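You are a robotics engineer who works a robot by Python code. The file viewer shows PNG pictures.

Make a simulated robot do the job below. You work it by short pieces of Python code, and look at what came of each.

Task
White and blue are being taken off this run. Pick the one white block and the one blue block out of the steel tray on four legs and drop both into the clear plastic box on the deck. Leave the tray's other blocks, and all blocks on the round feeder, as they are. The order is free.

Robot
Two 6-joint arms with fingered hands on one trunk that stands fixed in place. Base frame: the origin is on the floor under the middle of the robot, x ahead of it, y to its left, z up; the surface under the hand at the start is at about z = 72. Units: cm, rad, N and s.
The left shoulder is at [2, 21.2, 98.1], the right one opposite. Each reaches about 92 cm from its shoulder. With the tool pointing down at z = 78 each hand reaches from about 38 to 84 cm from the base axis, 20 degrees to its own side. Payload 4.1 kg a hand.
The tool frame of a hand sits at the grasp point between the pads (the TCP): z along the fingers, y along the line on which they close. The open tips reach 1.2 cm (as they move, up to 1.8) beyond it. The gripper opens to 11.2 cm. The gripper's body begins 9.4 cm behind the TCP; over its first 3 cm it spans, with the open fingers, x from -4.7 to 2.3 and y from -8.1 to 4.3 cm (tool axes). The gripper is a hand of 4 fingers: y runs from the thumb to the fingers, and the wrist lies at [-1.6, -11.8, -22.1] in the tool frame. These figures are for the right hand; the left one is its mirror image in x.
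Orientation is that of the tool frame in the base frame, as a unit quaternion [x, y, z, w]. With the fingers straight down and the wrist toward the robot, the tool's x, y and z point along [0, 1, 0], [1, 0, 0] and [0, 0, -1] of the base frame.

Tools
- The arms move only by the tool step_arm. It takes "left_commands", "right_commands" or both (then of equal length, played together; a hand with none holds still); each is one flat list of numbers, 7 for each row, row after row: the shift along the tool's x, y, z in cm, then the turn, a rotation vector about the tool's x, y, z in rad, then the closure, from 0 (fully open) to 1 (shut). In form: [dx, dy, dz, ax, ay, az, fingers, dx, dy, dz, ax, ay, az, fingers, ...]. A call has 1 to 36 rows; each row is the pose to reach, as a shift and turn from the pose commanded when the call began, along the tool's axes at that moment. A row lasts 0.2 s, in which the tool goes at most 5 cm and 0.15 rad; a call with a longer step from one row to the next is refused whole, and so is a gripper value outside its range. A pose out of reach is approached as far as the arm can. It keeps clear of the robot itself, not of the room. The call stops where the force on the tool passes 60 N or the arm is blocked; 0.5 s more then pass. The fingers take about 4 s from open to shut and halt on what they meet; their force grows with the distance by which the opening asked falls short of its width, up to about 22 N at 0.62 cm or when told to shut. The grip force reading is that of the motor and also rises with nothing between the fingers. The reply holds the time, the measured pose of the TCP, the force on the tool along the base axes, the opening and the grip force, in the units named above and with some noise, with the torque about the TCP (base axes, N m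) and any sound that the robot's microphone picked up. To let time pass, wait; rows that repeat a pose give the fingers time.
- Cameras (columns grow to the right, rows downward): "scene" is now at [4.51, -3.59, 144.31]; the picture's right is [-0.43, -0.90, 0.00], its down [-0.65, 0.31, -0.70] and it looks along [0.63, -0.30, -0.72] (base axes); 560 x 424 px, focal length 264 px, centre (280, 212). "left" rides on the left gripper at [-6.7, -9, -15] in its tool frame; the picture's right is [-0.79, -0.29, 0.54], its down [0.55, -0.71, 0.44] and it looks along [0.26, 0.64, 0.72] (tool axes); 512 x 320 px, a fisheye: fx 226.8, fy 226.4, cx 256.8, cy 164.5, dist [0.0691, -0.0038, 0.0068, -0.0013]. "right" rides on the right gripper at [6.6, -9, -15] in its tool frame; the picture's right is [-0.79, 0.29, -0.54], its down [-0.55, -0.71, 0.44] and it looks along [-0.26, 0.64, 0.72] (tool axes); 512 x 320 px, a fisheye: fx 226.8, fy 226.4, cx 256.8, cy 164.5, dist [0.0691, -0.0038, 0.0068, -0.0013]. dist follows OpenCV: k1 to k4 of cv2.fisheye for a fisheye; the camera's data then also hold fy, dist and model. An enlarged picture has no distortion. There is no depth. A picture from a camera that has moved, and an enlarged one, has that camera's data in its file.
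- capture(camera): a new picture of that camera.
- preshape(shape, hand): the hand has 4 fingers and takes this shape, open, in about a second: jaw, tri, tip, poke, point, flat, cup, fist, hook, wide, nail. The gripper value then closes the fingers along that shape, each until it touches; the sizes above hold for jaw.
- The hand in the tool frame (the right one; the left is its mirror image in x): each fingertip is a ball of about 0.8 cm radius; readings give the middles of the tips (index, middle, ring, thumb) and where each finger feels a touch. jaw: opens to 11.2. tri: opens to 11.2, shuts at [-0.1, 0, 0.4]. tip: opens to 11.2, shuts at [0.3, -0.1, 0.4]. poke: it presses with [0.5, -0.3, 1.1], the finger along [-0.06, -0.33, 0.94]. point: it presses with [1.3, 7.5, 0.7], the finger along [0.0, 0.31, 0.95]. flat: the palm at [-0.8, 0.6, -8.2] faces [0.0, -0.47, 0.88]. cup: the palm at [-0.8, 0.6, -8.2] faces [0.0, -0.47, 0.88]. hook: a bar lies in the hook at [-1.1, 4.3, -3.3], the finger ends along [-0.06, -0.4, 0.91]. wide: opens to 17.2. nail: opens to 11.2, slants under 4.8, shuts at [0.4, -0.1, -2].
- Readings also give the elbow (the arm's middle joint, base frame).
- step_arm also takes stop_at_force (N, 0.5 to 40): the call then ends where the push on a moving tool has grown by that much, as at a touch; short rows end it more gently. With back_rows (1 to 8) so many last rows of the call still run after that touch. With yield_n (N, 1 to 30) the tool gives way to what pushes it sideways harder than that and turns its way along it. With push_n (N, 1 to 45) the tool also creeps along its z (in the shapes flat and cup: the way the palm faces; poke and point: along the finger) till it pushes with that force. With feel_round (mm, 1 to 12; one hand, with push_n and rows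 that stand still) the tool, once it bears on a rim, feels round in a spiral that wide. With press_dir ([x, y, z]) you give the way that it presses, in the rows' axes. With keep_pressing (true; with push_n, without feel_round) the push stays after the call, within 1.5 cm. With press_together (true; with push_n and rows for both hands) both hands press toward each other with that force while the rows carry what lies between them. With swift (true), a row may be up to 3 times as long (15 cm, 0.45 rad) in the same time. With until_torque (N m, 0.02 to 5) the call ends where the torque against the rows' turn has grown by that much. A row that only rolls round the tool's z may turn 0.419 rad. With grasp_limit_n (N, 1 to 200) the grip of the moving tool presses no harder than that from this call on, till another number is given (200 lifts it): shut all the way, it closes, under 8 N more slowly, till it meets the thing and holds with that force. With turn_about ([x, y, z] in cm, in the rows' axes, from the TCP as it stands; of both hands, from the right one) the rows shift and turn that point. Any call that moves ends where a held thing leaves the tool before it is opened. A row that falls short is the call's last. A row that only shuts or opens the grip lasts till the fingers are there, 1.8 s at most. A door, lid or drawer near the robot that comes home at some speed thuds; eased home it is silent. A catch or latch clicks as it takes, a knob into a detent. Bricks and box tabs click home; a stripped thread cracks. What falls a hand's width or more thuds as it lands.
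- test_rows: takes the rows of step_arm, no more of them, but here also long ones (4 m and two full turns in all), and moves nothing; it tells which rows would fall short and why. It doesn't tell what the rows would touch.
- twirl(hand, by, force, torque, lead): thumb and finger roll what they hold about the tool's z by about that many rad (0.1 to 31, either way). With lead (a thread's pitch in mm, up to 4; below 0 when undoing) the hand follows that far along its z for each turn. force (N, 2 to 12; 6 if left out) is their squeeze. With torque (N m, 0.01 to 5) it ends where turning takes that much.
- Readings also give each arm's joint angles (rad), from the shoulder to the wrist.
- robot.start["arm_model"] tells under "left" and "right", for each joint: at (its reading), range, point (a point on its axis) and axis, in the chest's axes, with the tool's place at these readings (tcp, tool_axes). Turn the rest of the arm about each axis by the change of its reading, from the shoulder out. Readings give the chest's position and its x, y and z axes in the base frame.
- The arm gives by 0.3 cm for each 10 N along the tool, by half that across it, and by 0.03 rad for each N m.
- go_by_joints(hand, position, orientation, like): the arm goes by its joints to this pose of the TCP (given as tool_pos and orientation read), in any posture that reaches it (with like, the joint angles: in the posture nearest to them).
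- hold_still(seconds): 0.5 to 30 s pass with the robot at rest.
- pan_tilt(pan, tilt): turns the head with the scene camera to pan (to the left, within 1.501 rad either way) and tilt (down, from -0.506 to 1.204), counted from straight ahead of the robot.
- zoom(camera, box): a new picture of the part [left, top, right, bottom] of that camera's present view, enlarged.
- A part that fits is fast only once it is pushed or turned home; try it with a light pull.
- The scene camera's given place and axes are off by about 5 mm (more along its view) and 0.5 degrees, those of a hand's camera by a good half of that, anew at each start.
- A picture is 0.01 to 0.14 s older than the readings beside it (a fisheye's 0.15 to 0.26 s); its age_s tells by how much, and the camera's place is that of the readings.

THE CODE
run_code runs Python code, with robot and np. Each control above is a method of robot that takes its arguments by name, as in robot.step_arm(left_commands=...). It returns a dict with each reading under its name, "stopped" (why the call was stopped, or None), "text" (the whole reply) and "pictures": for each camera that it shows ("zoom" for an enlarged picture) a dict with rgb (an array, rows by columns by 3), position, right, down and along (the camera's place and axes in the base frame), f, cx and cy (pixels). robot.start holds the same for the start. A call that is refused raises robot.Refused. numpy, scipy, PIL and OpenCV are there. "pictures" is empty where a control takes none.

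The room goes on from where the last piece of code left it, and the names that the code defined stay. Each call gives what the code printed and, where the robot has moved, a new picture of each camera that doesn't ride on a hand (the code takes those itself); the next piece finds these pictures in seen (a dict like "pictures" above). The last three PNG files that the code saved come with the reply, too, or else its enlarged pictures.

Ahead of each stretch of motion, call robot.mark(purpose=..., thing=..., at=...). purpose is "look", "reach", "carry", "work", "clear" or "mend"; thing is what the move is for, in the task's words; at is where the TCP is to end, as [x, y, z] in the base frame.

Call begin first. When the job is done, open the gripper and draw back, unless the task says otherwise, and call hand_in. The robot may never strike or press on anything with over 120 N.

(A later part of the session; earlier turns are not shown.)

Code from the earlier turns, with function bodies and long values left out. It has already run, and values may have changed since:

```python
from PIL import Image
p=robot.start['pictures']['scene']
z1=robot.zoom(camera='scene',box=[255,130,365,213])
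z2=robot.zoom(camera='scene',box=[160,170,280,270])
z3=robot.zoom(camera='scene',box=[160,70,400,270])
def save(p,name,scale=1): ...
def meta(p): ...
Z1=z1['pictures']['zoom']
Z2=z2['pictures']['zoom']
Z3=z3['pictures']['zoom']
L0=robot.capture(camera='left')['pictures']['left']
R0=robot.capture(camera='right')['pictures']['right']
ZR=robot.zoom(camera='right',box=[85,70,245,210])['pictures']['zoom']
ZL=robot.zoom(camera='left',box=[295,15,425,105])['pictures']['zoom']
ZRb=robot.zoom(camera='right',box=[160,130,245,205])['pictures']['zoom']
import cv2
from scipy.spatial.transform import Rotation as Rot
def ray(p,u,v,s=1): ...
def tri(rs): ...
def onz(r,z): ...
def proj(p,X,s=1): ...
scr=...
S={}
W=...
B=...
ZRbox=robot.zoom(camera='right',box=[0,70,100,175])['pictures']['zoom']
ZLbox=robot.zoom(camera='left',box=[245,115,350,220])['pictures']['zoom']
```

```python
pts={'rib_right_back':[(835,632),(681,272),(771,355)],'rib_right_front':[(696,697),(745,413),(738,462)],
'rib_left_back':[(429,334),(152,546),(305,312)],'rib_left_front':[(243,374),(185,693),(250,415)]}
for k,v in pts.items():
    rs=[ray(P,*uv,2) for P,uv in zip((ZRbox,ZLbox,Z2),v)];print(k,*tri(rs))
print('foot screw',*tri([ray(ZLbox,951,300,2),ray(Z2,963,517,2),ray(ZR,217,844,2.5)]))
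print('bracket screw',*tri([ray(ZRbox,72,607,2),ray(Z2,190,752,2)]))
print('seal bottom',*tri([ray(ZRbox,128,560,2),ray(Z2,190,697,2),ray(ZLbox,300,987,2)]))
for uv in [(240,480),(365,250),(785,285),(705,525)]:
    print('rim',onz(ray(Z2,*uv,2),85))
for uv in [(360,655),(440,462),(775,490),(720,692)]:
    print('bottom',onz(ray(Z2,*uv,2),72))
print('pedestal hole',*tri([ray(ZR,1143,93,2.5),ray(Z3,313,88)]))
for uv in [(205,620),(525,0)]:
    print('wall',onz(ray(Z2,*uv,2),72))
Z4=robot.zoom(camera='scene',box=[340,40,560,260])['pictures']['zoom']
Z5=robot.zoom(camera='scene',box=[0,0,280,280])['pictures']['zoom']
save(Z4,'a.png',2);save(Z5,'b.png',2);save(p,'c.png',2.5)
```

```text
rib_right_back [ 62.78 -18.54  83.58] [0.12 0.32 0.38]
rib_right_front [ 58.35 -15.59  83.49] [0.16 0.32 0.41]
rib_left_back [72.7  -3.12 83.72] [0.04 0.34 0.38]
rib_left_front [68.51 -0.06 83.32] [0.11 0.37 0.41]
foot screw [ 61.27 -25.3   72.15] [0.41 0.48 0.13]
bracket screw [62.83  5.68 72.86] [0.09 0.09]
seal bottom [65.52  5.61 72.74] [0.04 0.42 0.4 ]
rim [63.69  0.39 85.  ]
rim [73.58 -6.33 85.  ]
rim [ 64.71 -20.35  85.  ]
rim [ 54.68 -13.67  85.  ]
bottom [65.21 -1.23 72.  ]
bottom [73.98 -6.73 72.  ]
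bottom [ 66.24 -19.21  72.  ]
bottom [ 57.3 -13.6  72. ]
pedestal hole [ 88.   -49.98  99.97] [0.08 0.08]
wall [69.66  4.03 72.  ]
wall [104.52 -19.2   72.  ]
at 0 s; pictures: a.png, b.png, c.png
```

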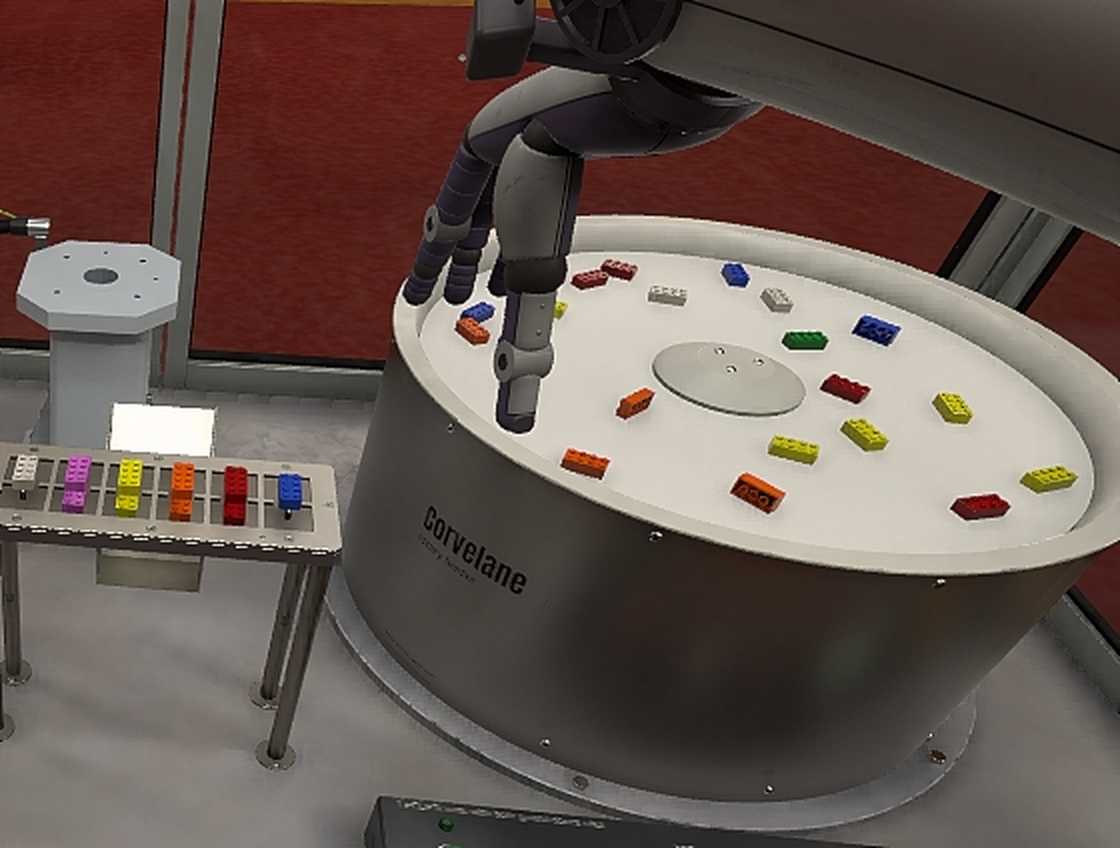

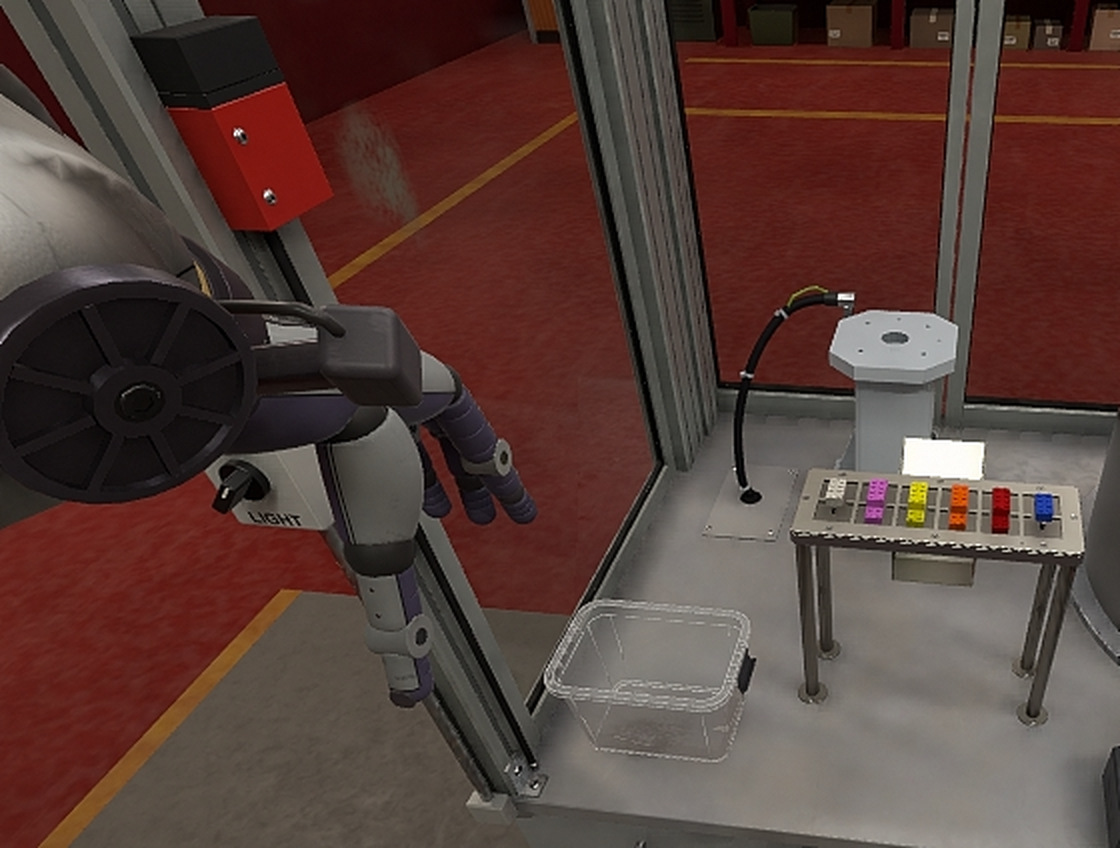

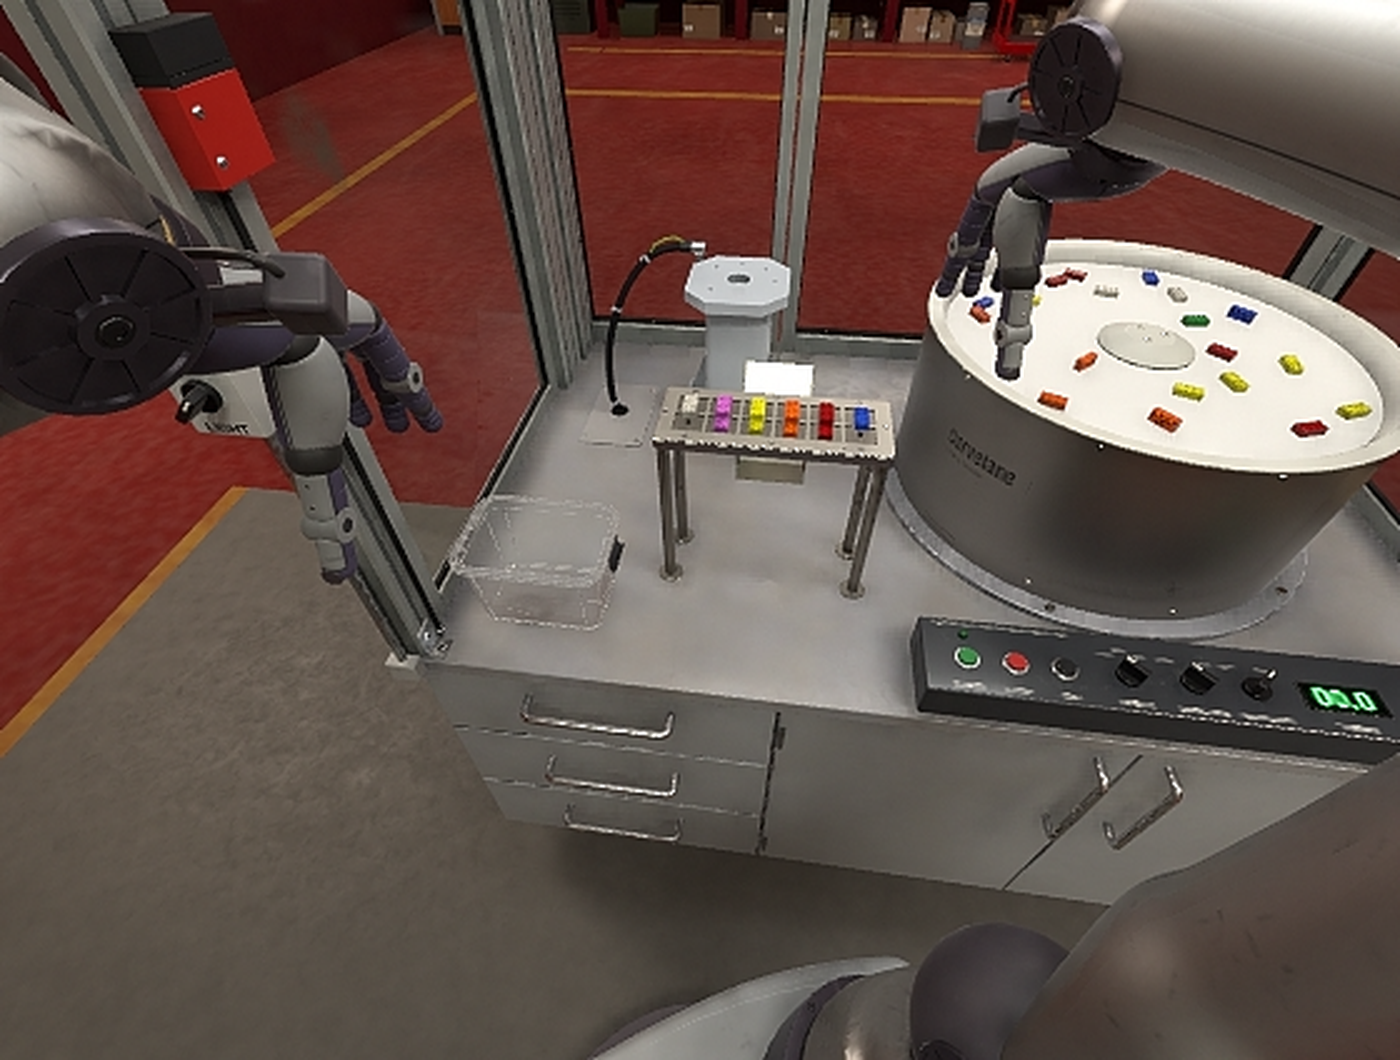

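```python
def Ryaw(deg):
    a=np.radians(deg);y=np.array([np.cos(a),np.sin(a),0]);z=np.array([0,0,-1.]);x=np.cross(y,z)
    return np.column_stack([x,y,z])
d=S['L']-S['R'];yaw=np.degrees(np.arctan2(d[1],d[0]))-90;print('yaw',yaw,np.linalg.norm(d))
# feeder footprint
fp=np.array([onz(ray(Z4,*uv,2),73)[:2] for uv in [(345,580),(440,690),(560,760),(740,800),(900,765)]])
A=np.c_[2*fp,np.ones(len(fp))];sol=np.linalg.lstsq(A,(fp**2).sum(1),rcond=None)[0]
fc=sol[:2];fr=np.sqrt(sol[2]+fc@fc);print('feeder',fc,fr,'blue gap',np.linalg.norm(fc-[53.1,-47.1])-fr)
cmd={'p':np.array(robot.start['right_tool_pos'],float),'R':Rot.from_quat(robot.start['right_orientation']).as_matrix(),'g':0.0}
def rows_from(poses):
    out=[]
    for P,R,g in poses:
        out+=list(cmd['R'].T@(np.array(P)-cmd['p']))+list(Rot.from_matrix(cmd['R'].T@R).as_rotvec())+[float(g)]
    return [float(x) for x in out]
def bez(ctrl,n,R1=None,g1=None,ease=True):
    from math import comb
    C=np.array([cmd['p']]+[np.array(c,float) for c in ctrl]);k=len(C)-1
    t=np.linspace(0,1,400);Bc=sum(comb(k,i)*((1-t)**(k-i)*t**i)[:,None]*C[i] for i in range(k+1))
    s=np.r_[0,np.cumsum(np.linalg.norm(np.diff(Bc,axis=0),axis=1))]
    R1=cmd['R'] if R1 is None else R1;g1=cmd['g'] if g1 is None else g1
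    rv=Rot.from_matrix(cmd['R'].T@R1).as_rotvec();poses=[]
    for i in range(1,n+1):
        f=i/n;e=0.5-0.5*np.cos(np.pi*f) if ease else f
        P=np.array([np.interp(e*s[-1],s,Bc[:,j]) for j in range(3)])
        poses.append((P,cmd['R']@Rot.from_rotvec(rv*e).as_matrix(),cmd['g']+(g1-cmd['g'])*f))
    return poses
def show(r):
    print('stopped:',r['stopped'])
    for k in ['time_s','right_tool_pos','right_orientation','right_force','right_grip_width','right_finger_force','right_fingertips','right_elbow']: print(k,r.get(k))
    for k in r:
        if k not in robot.start: print(k,r[k])
def go(poses,**kw):
    r=robot.step_arm(right_commands=rows_from(poses),**kw)
    if r['stopped']:
        cmd['p']=np.array(r['right_tool_pos'],float);cmd['R']=Rot.from_quat(r['right_orientation']).as_matrix()
    else:
        cmd['p']=np.array(poses[-1][0],float);cmd['R']=poses[-1][1]
    cmd['g']=poses[-1][2];show(r);return r
Rg=Ryaw(yaw)
blue=np.array([53.1,-47.1,98.3]);white=np.array([63.95,-30.2,98.4])
hov=blue-0.3*Rg[:,0]+[0,0,5]
robot.mark(purpose='reach',thing='blue block',at=[float(x) for x in blue])
r=robot.preshape(shape='tip',hand='right');print(r['text'])
poses=bez([hov+[0,0,8],hov],12,Rg,0.52)
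print(robot.test_rows(right_commands=rows_from(poses))['text'])
print(robot.test_rows(right_commands=rows_from([(blue,Rg,.5),(white,Rg,.5),([65.6,-9.6,100],Ryaw(-5),.5),([65.6,-9.6,80],Ryaw(-5),.5)]))['text'])
```

```text
yaw -32.744771090824365 26.050084786681325
feeder [ 52.3  -95.49] 29.819627299164715 blue gap 18.576947776437166
time_s: 0.9
left_tool_pos: [39.19, 1.31, 118.36]
left_orientation: [0.844, 0.537, 0.0, -0.001]
left_force: [0.8, 0.0, -0.4]
left_ft_torque: [-0.05, 0.01, -0.03]
left_grip_width: 11.15
left_finger_force: 0.0
left_shape: jaw
left_fingertips: [[-1.18, 6.29, 0.4], [1.04, 6.38, 0.36], [3.4, 6.43, 0.02], [-0.01, -6.39, 0.2]]
left_joint angles: [-0.922, 0.15, 0.0, 1.698, -0.562, 1.023, 0.613]
left_elbow: [7.59, 26.75, 134.63]
right_tool_pos: [38.48, -43.74, 118.21]
right_orientation: [0.844, 0.537, 0.0, 0.0]
right_force: [0.5, 0.1, 0.9]
right_ft_torque: [0.03, 0.04, -0.03]
right_grip_width: 11.21
right_finger_force: 0.1
right_shape: tip
right_fingertips: [[1.16, 6.26, 0.33], [-1.06, -1.44, -3.3], [-2.67, -1.83, -3.85], [0.02, -6.42, 0.19]]
right_joint angles: [-0.061, -0.175, 0.0, 1.693, -0.67, 1.075, 0.548]
right_elbow: [-0.94, -33.86, 133.03]
chest position: [0.03, -0.06, 98.04]
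chest axes: [[1.0, 0.0, 0.0], [0.0, 1.0, 0.0], [0.0, 0.0, 1.0]]
head pan, tilt: [-0.447, 0.799]
every row is in reach
right fingertips at the last pose, as now bent (base frame): [[58.8, -49.8, 102.9], [51.0, -47.5, 106.6], [49.8, -48.6, 107.1], [47.5, -43.9, 103.1]]
every row is in reach
right fingertips at the last pose, as now bent (base frame): [[71.9, -9.0, 79.6], [63.9, -10.6, 83.3], [63.4, -12.1, 83.8], [59.1, -9.0, 79.8]]
at 1 s; pictures: scene
```

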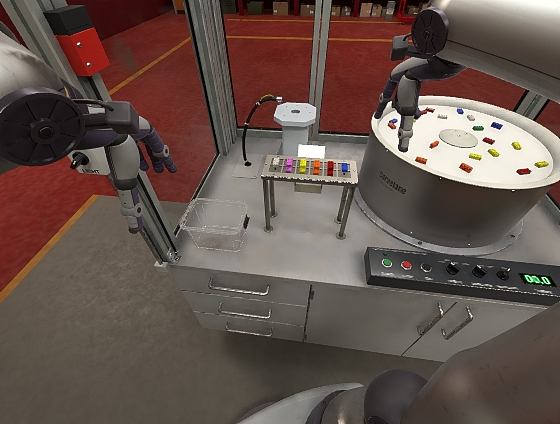

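```python
robot.mark(purpose='reach',thing='blue block',at=[float(x) for x in hov])
r=go(poses)
R1=robot.capture(camera='right')['pictures']['right']
c=proj(R1,blue);print(c,meta(R1))
ZB=robot.zoom(camera='right',box=[int(c[0]-65),int(c[1]-75),int(c[0]+65),int(min(320,c[1]+55))])['pictures']['zoom']
ZS=robot.zoom(camera='scene',box=[300,115,394,186])['pictures']['zoom']
save(R1,'a.png',2);save(ZB,'b.png',2.5);save(ZS,'c.png',2)
```

```text
stopped: None
time_s 3.8
right_tool_pos [52.82, -47.49, 103.33]
right_orientation [0.878, 0.479, -0.001, -0.001]
right_force [-0.4, 0.0, 0.3]
right_grip_width 5.48
right_finger_force 0.0
right_fingertips [[0.84, 3.4, 0.52], [-1.1, -1.51, -3.46], [-2.72, -2.27, -4.57], [0.01, -3.5, 0.28]]
right_elbow [13.63, -35.19, 130.61]
right joints allow a turn about the tool's z of [1.745, -1.571]
[225.37 221.75] {'position': array([ 48.87, -36.81, 118.3 ]), 'right': array([-0.18, -0.82,  0.54]), 'down': array([-0.9 , -0.08, -0.43]), 'along': array([ 0.4 , -0.56, -0.72]), 'f': 226.8, 'cx': 256.8, 'cy': 164.5, 'fy': 226.4, 'dist': array([ 0.07, -0.  ,  0.01, -0.  ]), 'model': 'fisheye', 'age_s': 0.182}
at 4 s; pictures: scene, a.png, b.png, c.png
```

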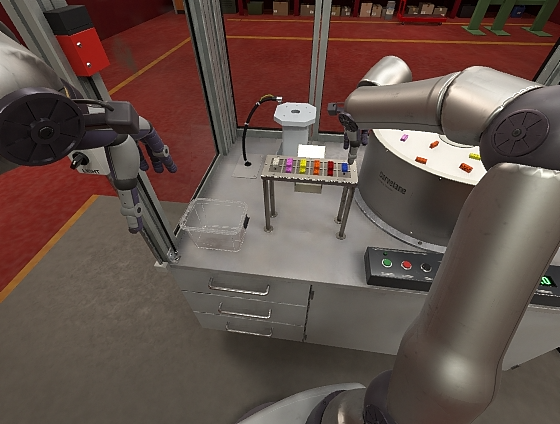

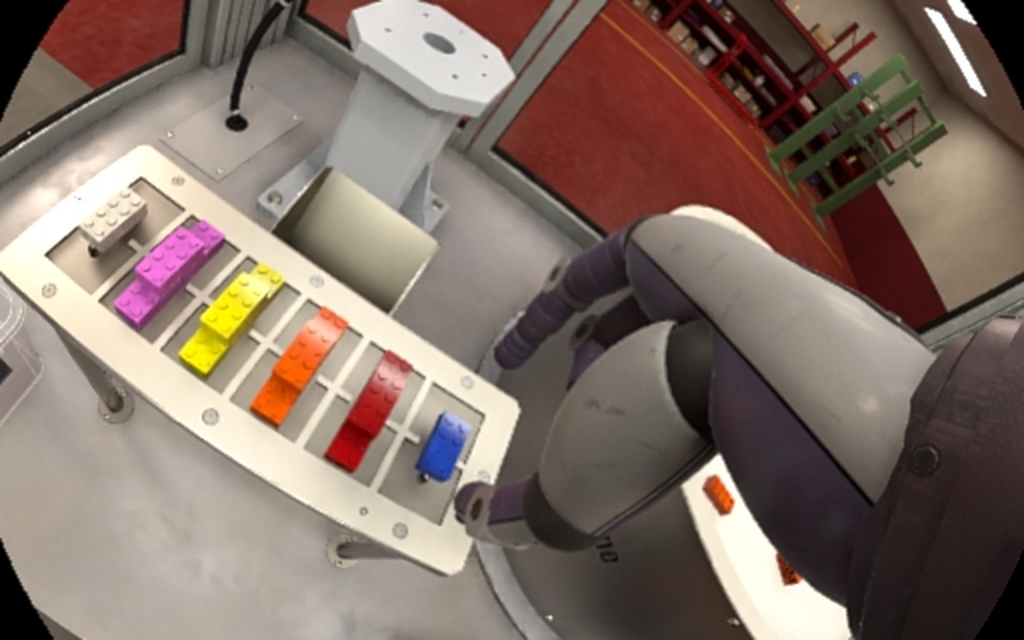

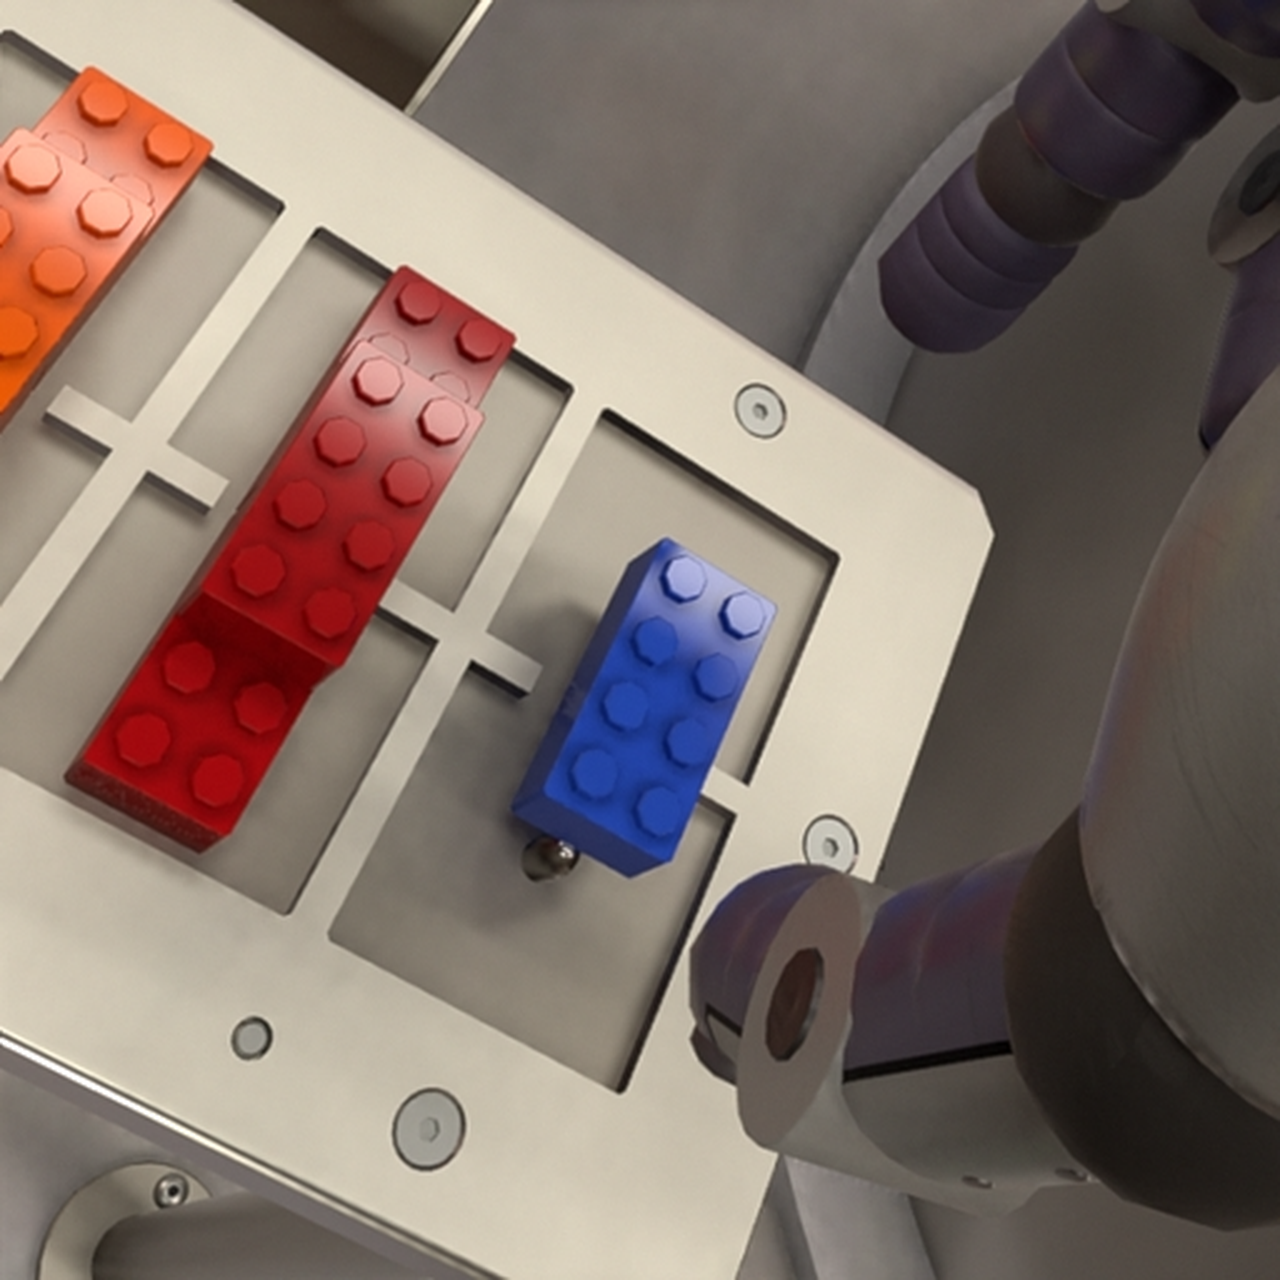

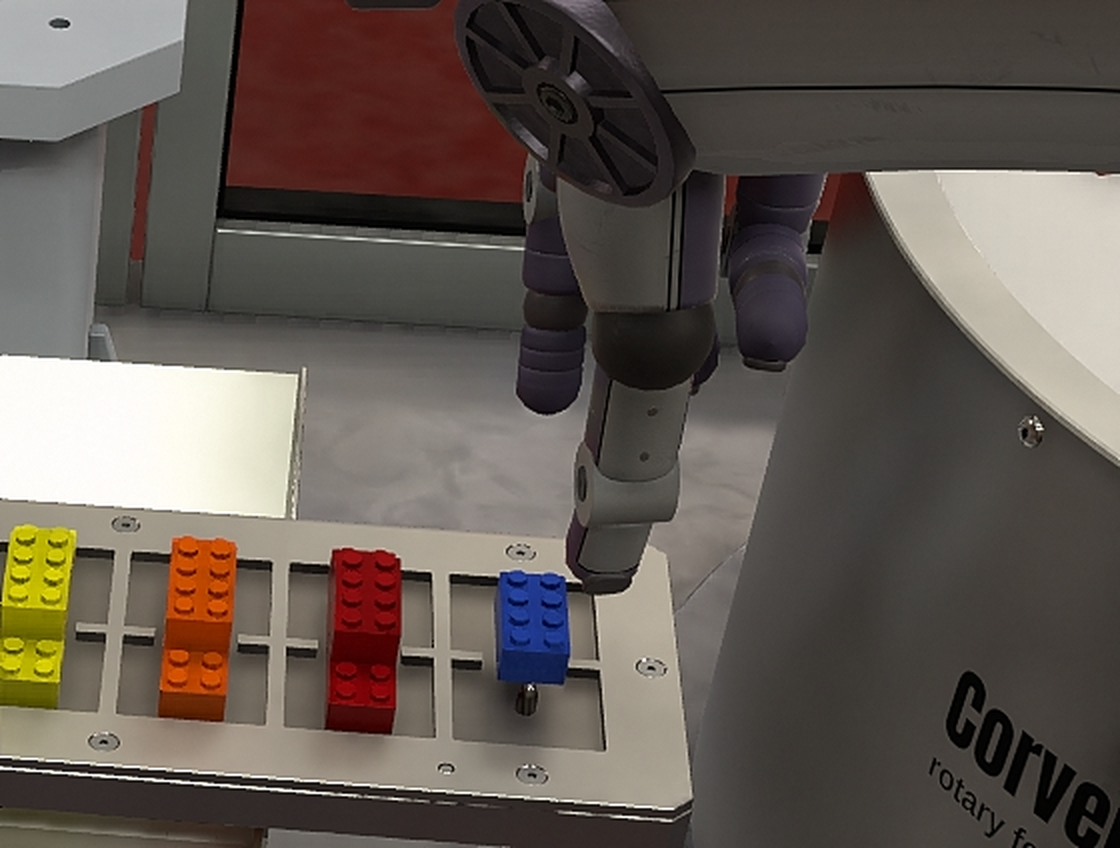

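```python
Bn={'FL':(544,795),'FR':(671,860),'BR':(777,606),'BL':(667,537)}
for k in B:
    rs=[ray(ZB,*Bn[k],2.5),ray(ZRb,*B[k][1],2.5),ray(ZL,*B[k][2],2.5)]
    print(k,*tri(rs),tri(rs[:2]))
for k,a,b in [('BR',(760,410),(868,452)),('FR',(429,1129),(484,892)),('R',(830,846),(867,800))]:
    rs=[ray(ZB,*a,2.5),ray(ZRb,*b,2.5),ray(ZL,*scr[k][2],2.5)];print('screw',k,*tri(rs),tri(rs[:2]))
print('pin base',*tri([ray(ZB,546,858,2.5),ray(ZRb,610,743,2.5),ray(ZL,846,519,2.5)]))
print('bottom FL',*tri([ray(ZB,512,808,2.5),ray(ZRb,587,680,2.5)]))
print('bottom FR',*tri([ray(ZB,631,877,2.5),ray(ZRb,680,757,2.5)]))
for z in (98.0,98.2,98.4,98.6):
    P={k:onz(ray(ZB,*Bn[k],2.5),z) for k in Bn}
    print(z,np.mean(list(P.values()),0),np.linalg.norm(P['FL']-P['BL']),np.linalg.norm(P['FR']-P['BR']),np.linalg.norm(P['FL']-P['FR']),np.linalg.norm(P['BL']-P['BR']))
Rm=Rot.from_quat(r['right_orientation']).as_matrix()
for i in (0,3):
    T=np.array(r['right_tool_pos'])+Rm@np.array(r['right_fingertips'][i]);print(T,proj(ZB,T,2.5),proj(ZS,T,2))
L1=robot.capture(camera='left')['pictures']['left'];c=proj(L1,blue+[0,0,2])
ZL2=robot.zoom(camera='left',box=[int(c[0]-30),max(0,int(c[1]-30)),int(c[0]+30),int(c[1]+30)])['pictures']['zoom']
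for i in (0,3):
    T=np.array(r['right_tool_pos'])+Rm@np.array(r['right_fingertips'][i]);print(proj(ZL2,T,2.5))
c=proj(R1,white)
ZW=robot.zoom(camera='right',box=[int(c[0]-35),int(c[1]-35),int(c[0]+35),int(c[1]+35)])['pictures']['zoom']
save(ZL2,'a.png',2.5);save(ZW,'b.png',2.5)
```

```text
FL [ 52.15 -45.4   98.35] [0.07 0.09 0.14] (array([ 52.11, -45.45,  98.27]), array([0.03, 0.03]))
FR [ 51.37 -46.77  98.21] [0.07 0.06 0.12] (array([ 51.31, -46.79,  98.21]), array([0.01, 0.01]))
BR [ 54.04 -48.55  98.17] [0.06 0.05 0.1 ] (array([ 53.98, -48.55,  98.2 ]), array([0.02, 0.02]))
BL [ 54.88 -47.23  98.21] [0.06 0.05 0.09] (array([ 54.83, -47.24,  98.21]), array([0.02, 0.02]))
screw BR [ 56.95 -49.52  96.84] [0.07 0.08 0.13] (array([ 56.95, -49.59,  96.72]), array([0.02, 0.02]))
screw FR [ 49.26 -44.43  97.01] [0.06 0.1  0.14] (array([ 49.21, -44.48,  96.91]), array([0.04, 0.04]))
screw R [ 51.46 -49.48  96.97] [0.07 0.11 0.17] (array([ 51.42, -49.58,  96.82]), array([0.02, 0.02]))
pin base [ 51.75 -46.05  96.66] [0.07 0.08 0.14]
bottom FL [ 52.16 -45.49  97.3 ] [0.04 0.04]
bottom FR [ 51.3  -46.76  97.31] [0.03 0.03]
98.0 [ 53.09 -47.09  98.  ] 3.281813146669914 3.205168446861877 1.580286028695444 1.5654404553371166
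98.2 [ 53.05 -46.99  98.2 ] 3.2494800122199603 3.1735904326070807 1.5647167082156828 1.550017396663843
98.4 [ 53.01 -46.89  98.4 ] 3.2171468777700163 3.142012418352284 1.5491473877359276 1.5345943379905735
98.6 [ 52.97 -46.79  98.6 ] 3.1848137433200656 3.110434404097495 1.5335780672561636 1.519171279317304
[ 56.13 -48.62 102.8 ] [963.86 279.92] [522.76 396.63]
[ 49.88 -45.59 103.06] [817.58 949.2 ] [574.97 555.6 ]
[409.09 481.29]
[739.45 550.57]
at 4 s; pictures: a.png, b.png
```

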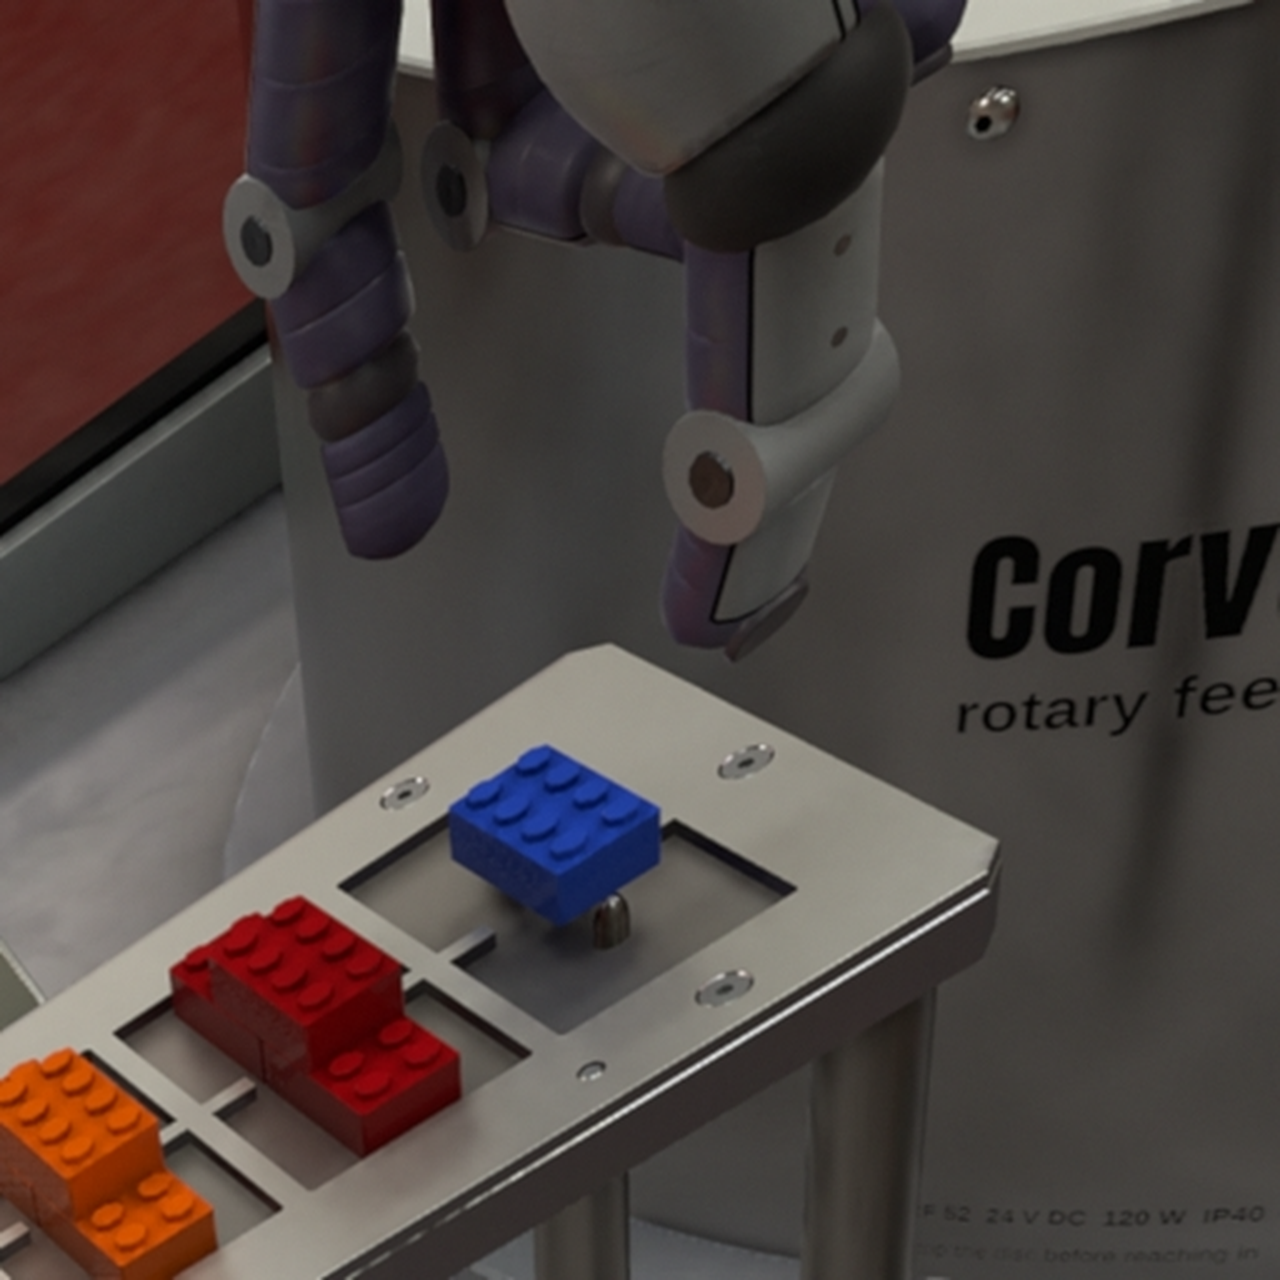

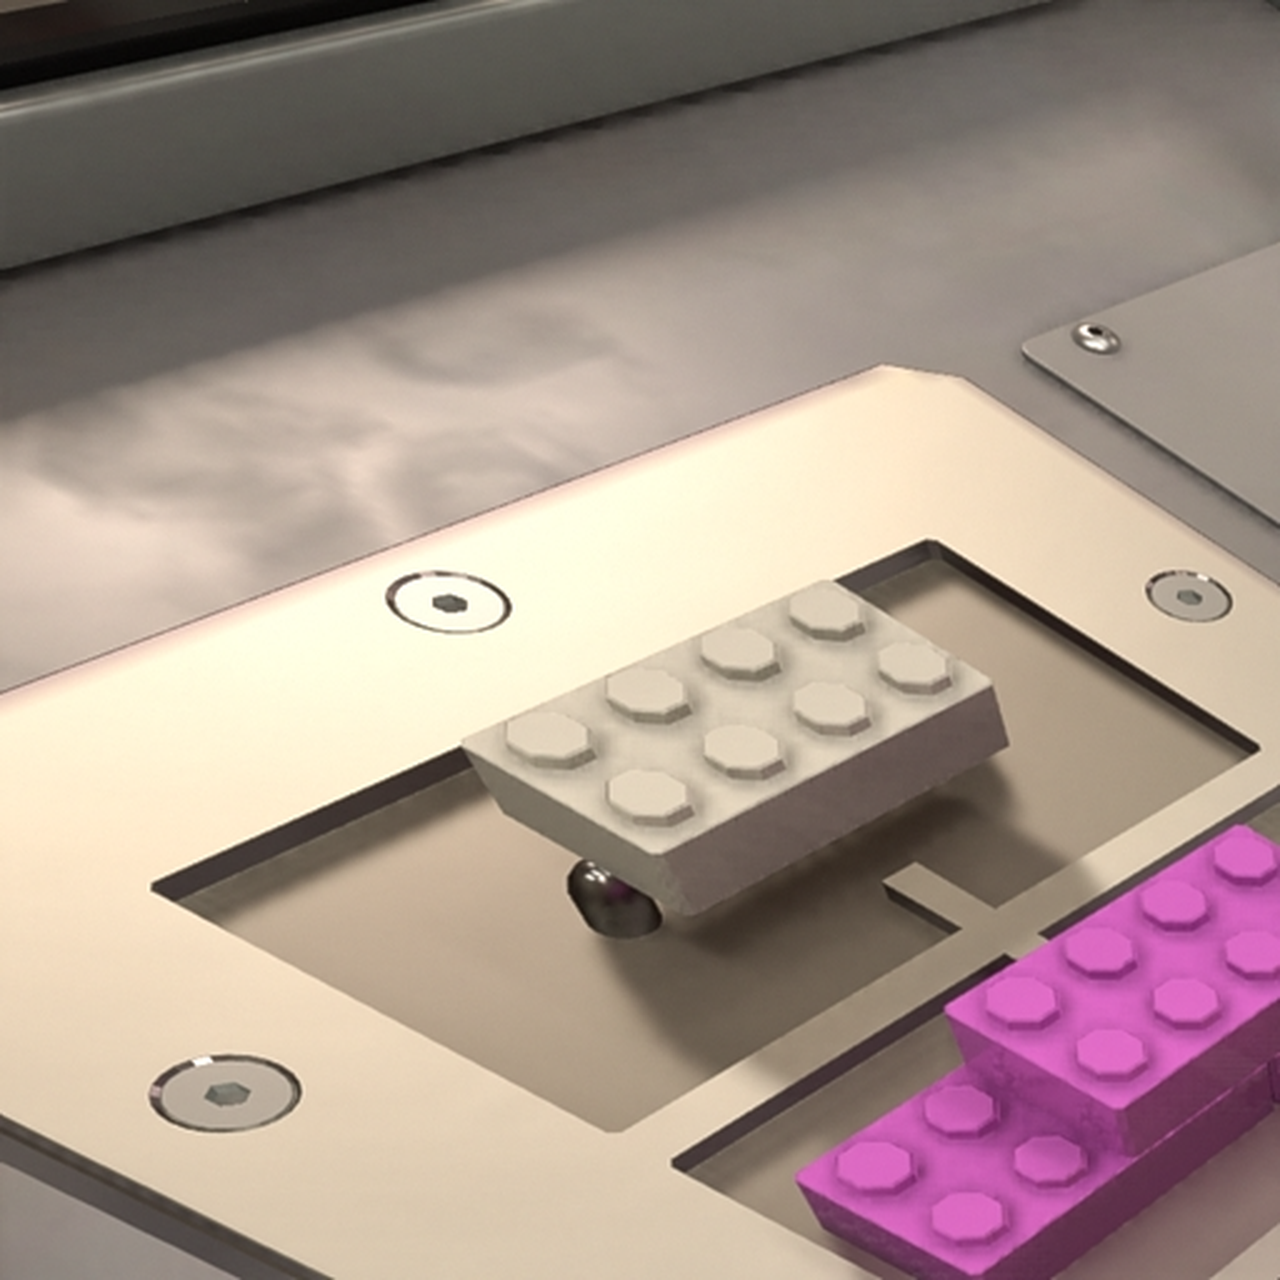

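```python
Rg2=Ryaw(yaw-4)
off=np.array([0.36,-0.05,0])
gb=np.array([53.07,-47.0,98.3])-Rg2@off
robot.mark(purpose='reach',thing='blue block',at=[float(x) for x in gb])
r=go(bez([gb+[0,0,3],gb],7,Rg2,0.61))
R2=robot.capture(camera='right')['pictures']['right']
c=proj(R2,blue)
ZB2=robot.zoom(camera='right',box=[int(c[0]-55),int(c[1]-55),int(c[0]+55),int(c[1]+55)])['pictures']['zoom']
c=proj(L1,blue)
ZL3=robot.zoom(camera='left',box=[int(c[0]-25),max(0,int(c[1]-25)),int(c[0]+25),int(c[1]+25)])['pictures']['zoom']
ZS=robot.zoom(camera='scene',box=[300,125,394,196])['pictures']['zoom']
save(ZB2,'a.png',2);save(ZL3,'b.png',2);save(ZS,'c.png',2)
```

```text
stopped: None
time_s 5.7
right_tool_pos [52.91, -47.27, 98.38]
right_orientation [0.893, 0.45, -0.003, -0.001]
right_force [-0.4, 0.2, 1.0]
right_grip_width 4.39
right_finger_force 0.1
right_fingertips [[0.89, 2.75, 0.36], [-1.07, -1.57, -3.48], [-2.64, -2.17, -4.54], [-0.01, -3.02, 0.27]]
right_elbow [14.87, -35.91, 129.96]
right_touch [[0.55, 3.32, 1.14], None, None, None]
right joints allow a turn about the tool's z of [1.745, -0.175]
at 6 s; pictures: scene, a.png, b.png, c.png
```

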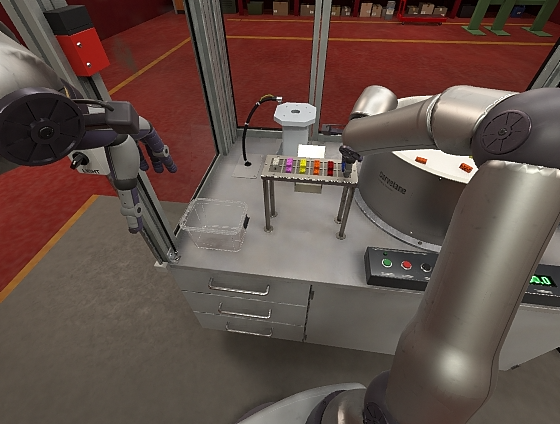

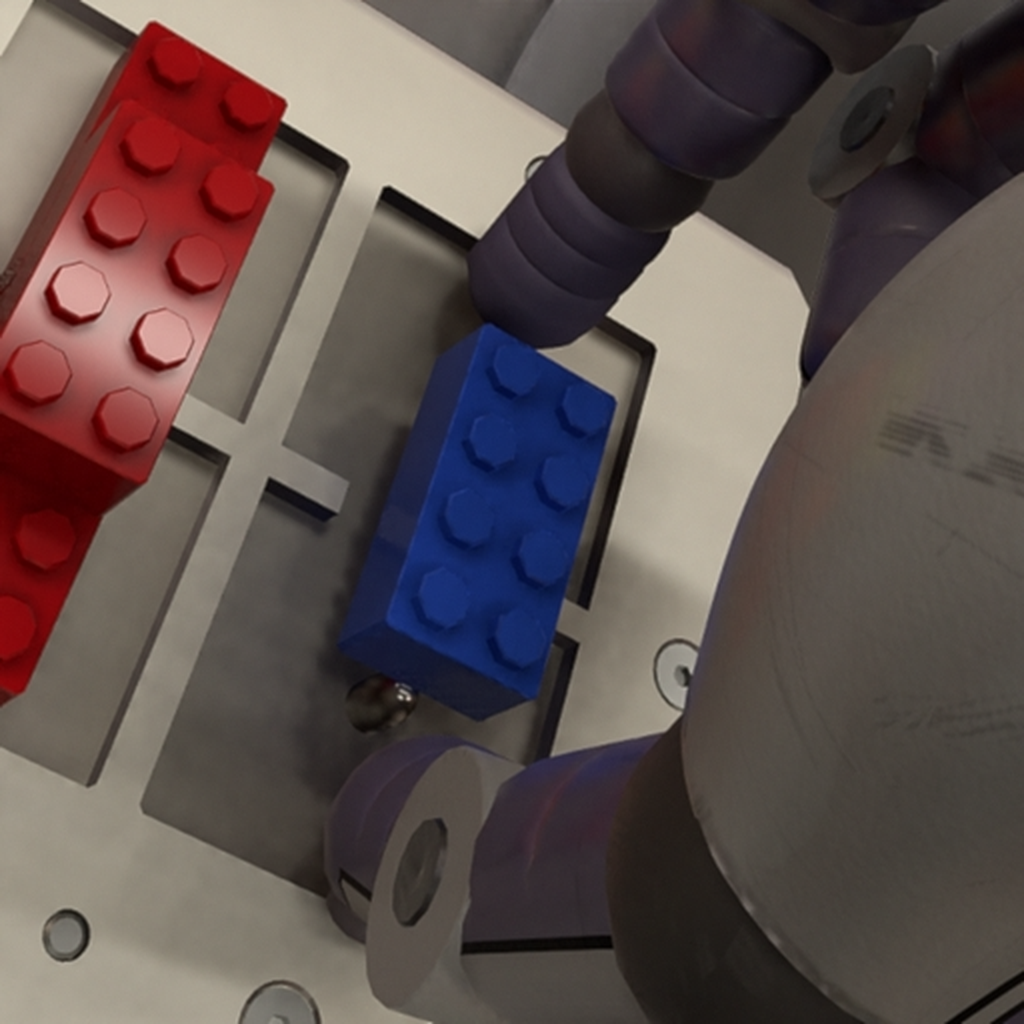

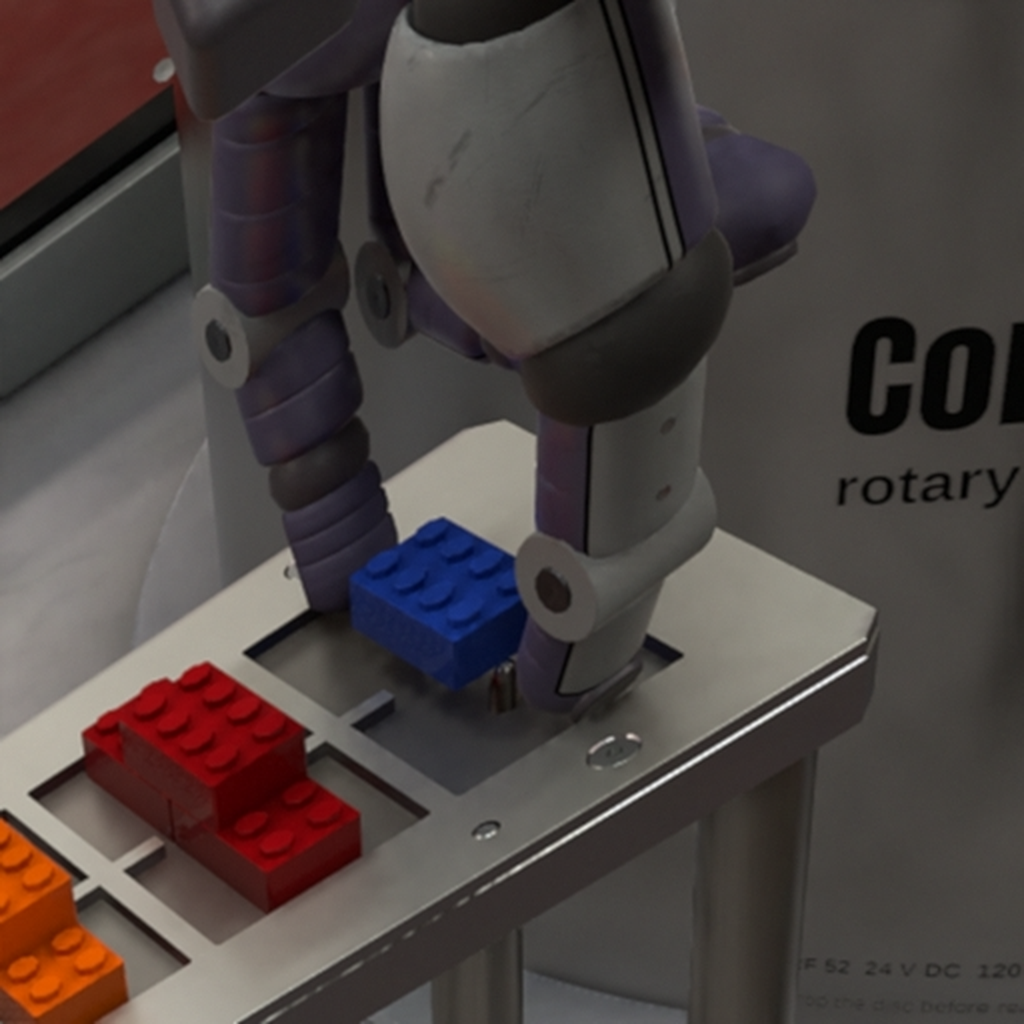

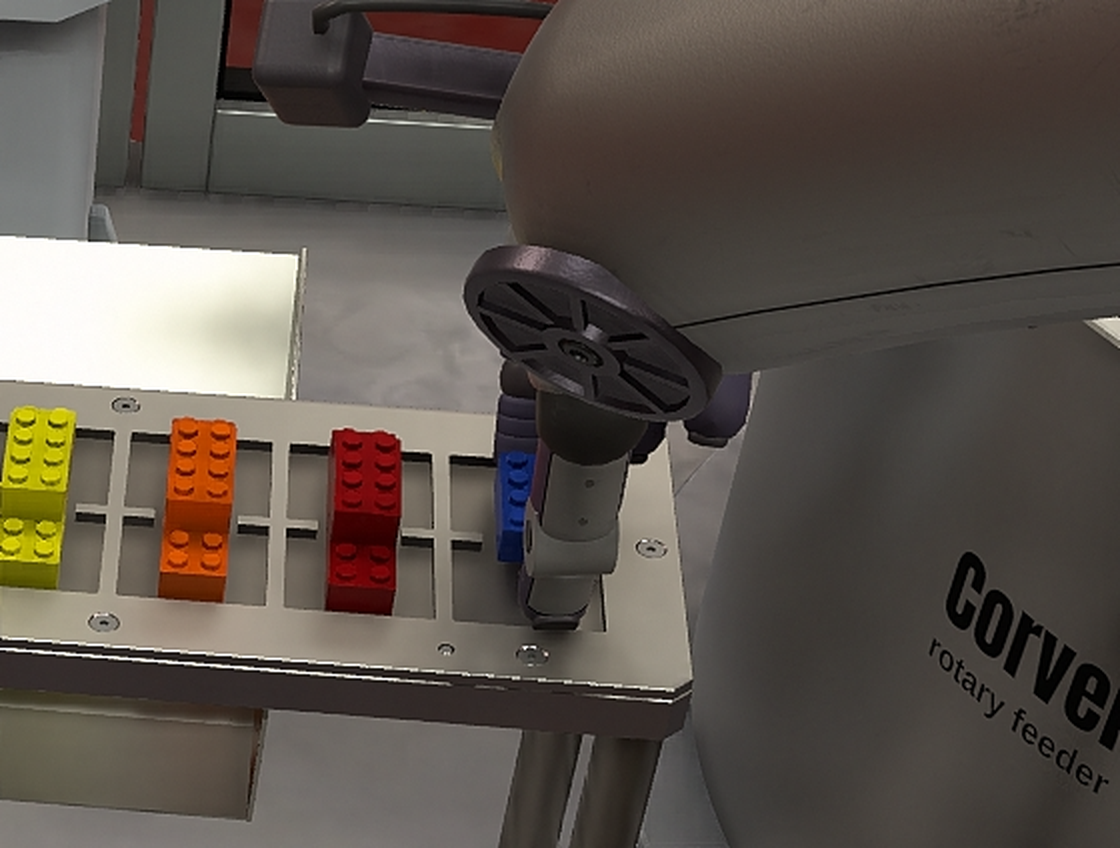

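```python
robot.mark(purpose='reach',thing='blue block',at=[float(x) for x in gb])
r=go([(gb+[0,0,0.1],Rg2,1.0)]*1,grasp_limit_n=10)
def shots(X):
    Rr=robot.capture(camera='right')['pictures']['right'];c=proj(Rr,X)
    a=robot.zoom(camera='right',box=[int(c[0]-55),int(c[1]-55),int(c[0]+55),int(c[1]+55)])['pictures']['zoom']
    c=proj(L1,X)
    b=robot.zoom(camera='left',box=[int(c[0]-25),max(0,int(c[1]-25)),int(c[0]+25),max(0,int(c[1]-25))+50])['pictures']['zoom']
    save(a,'a.png',2);save(b,'b.png',2);return a,b
a,b=shots(blue)
```

```text
stopped: None
time_s 6.4
right_tool_pos [52.91, -47.27, 98.39]
right_orientation [0.893, 0.45, -0.003, -0.001]
right_force [0.1, -0.3, 0.4]
right_grip_width 3.3
right_finger_force 0.2
right_fingertips [[0.79, 2.21, 0.42], [-1.07, -1.57, -3.48], [-2.64, -2.17, -4.54], [0.08, -2.51, 0.33]]
right_elbow [14.58, -35.71, 129.99]
right_touch [[0.82, 1.58, 0.57], None, None, [0.3, -1.75, 0.51]]
right joints allow a turn about the tool's z of [1.745, -0.175]
at 6 s; pictures: scene, a.png, b.png
```

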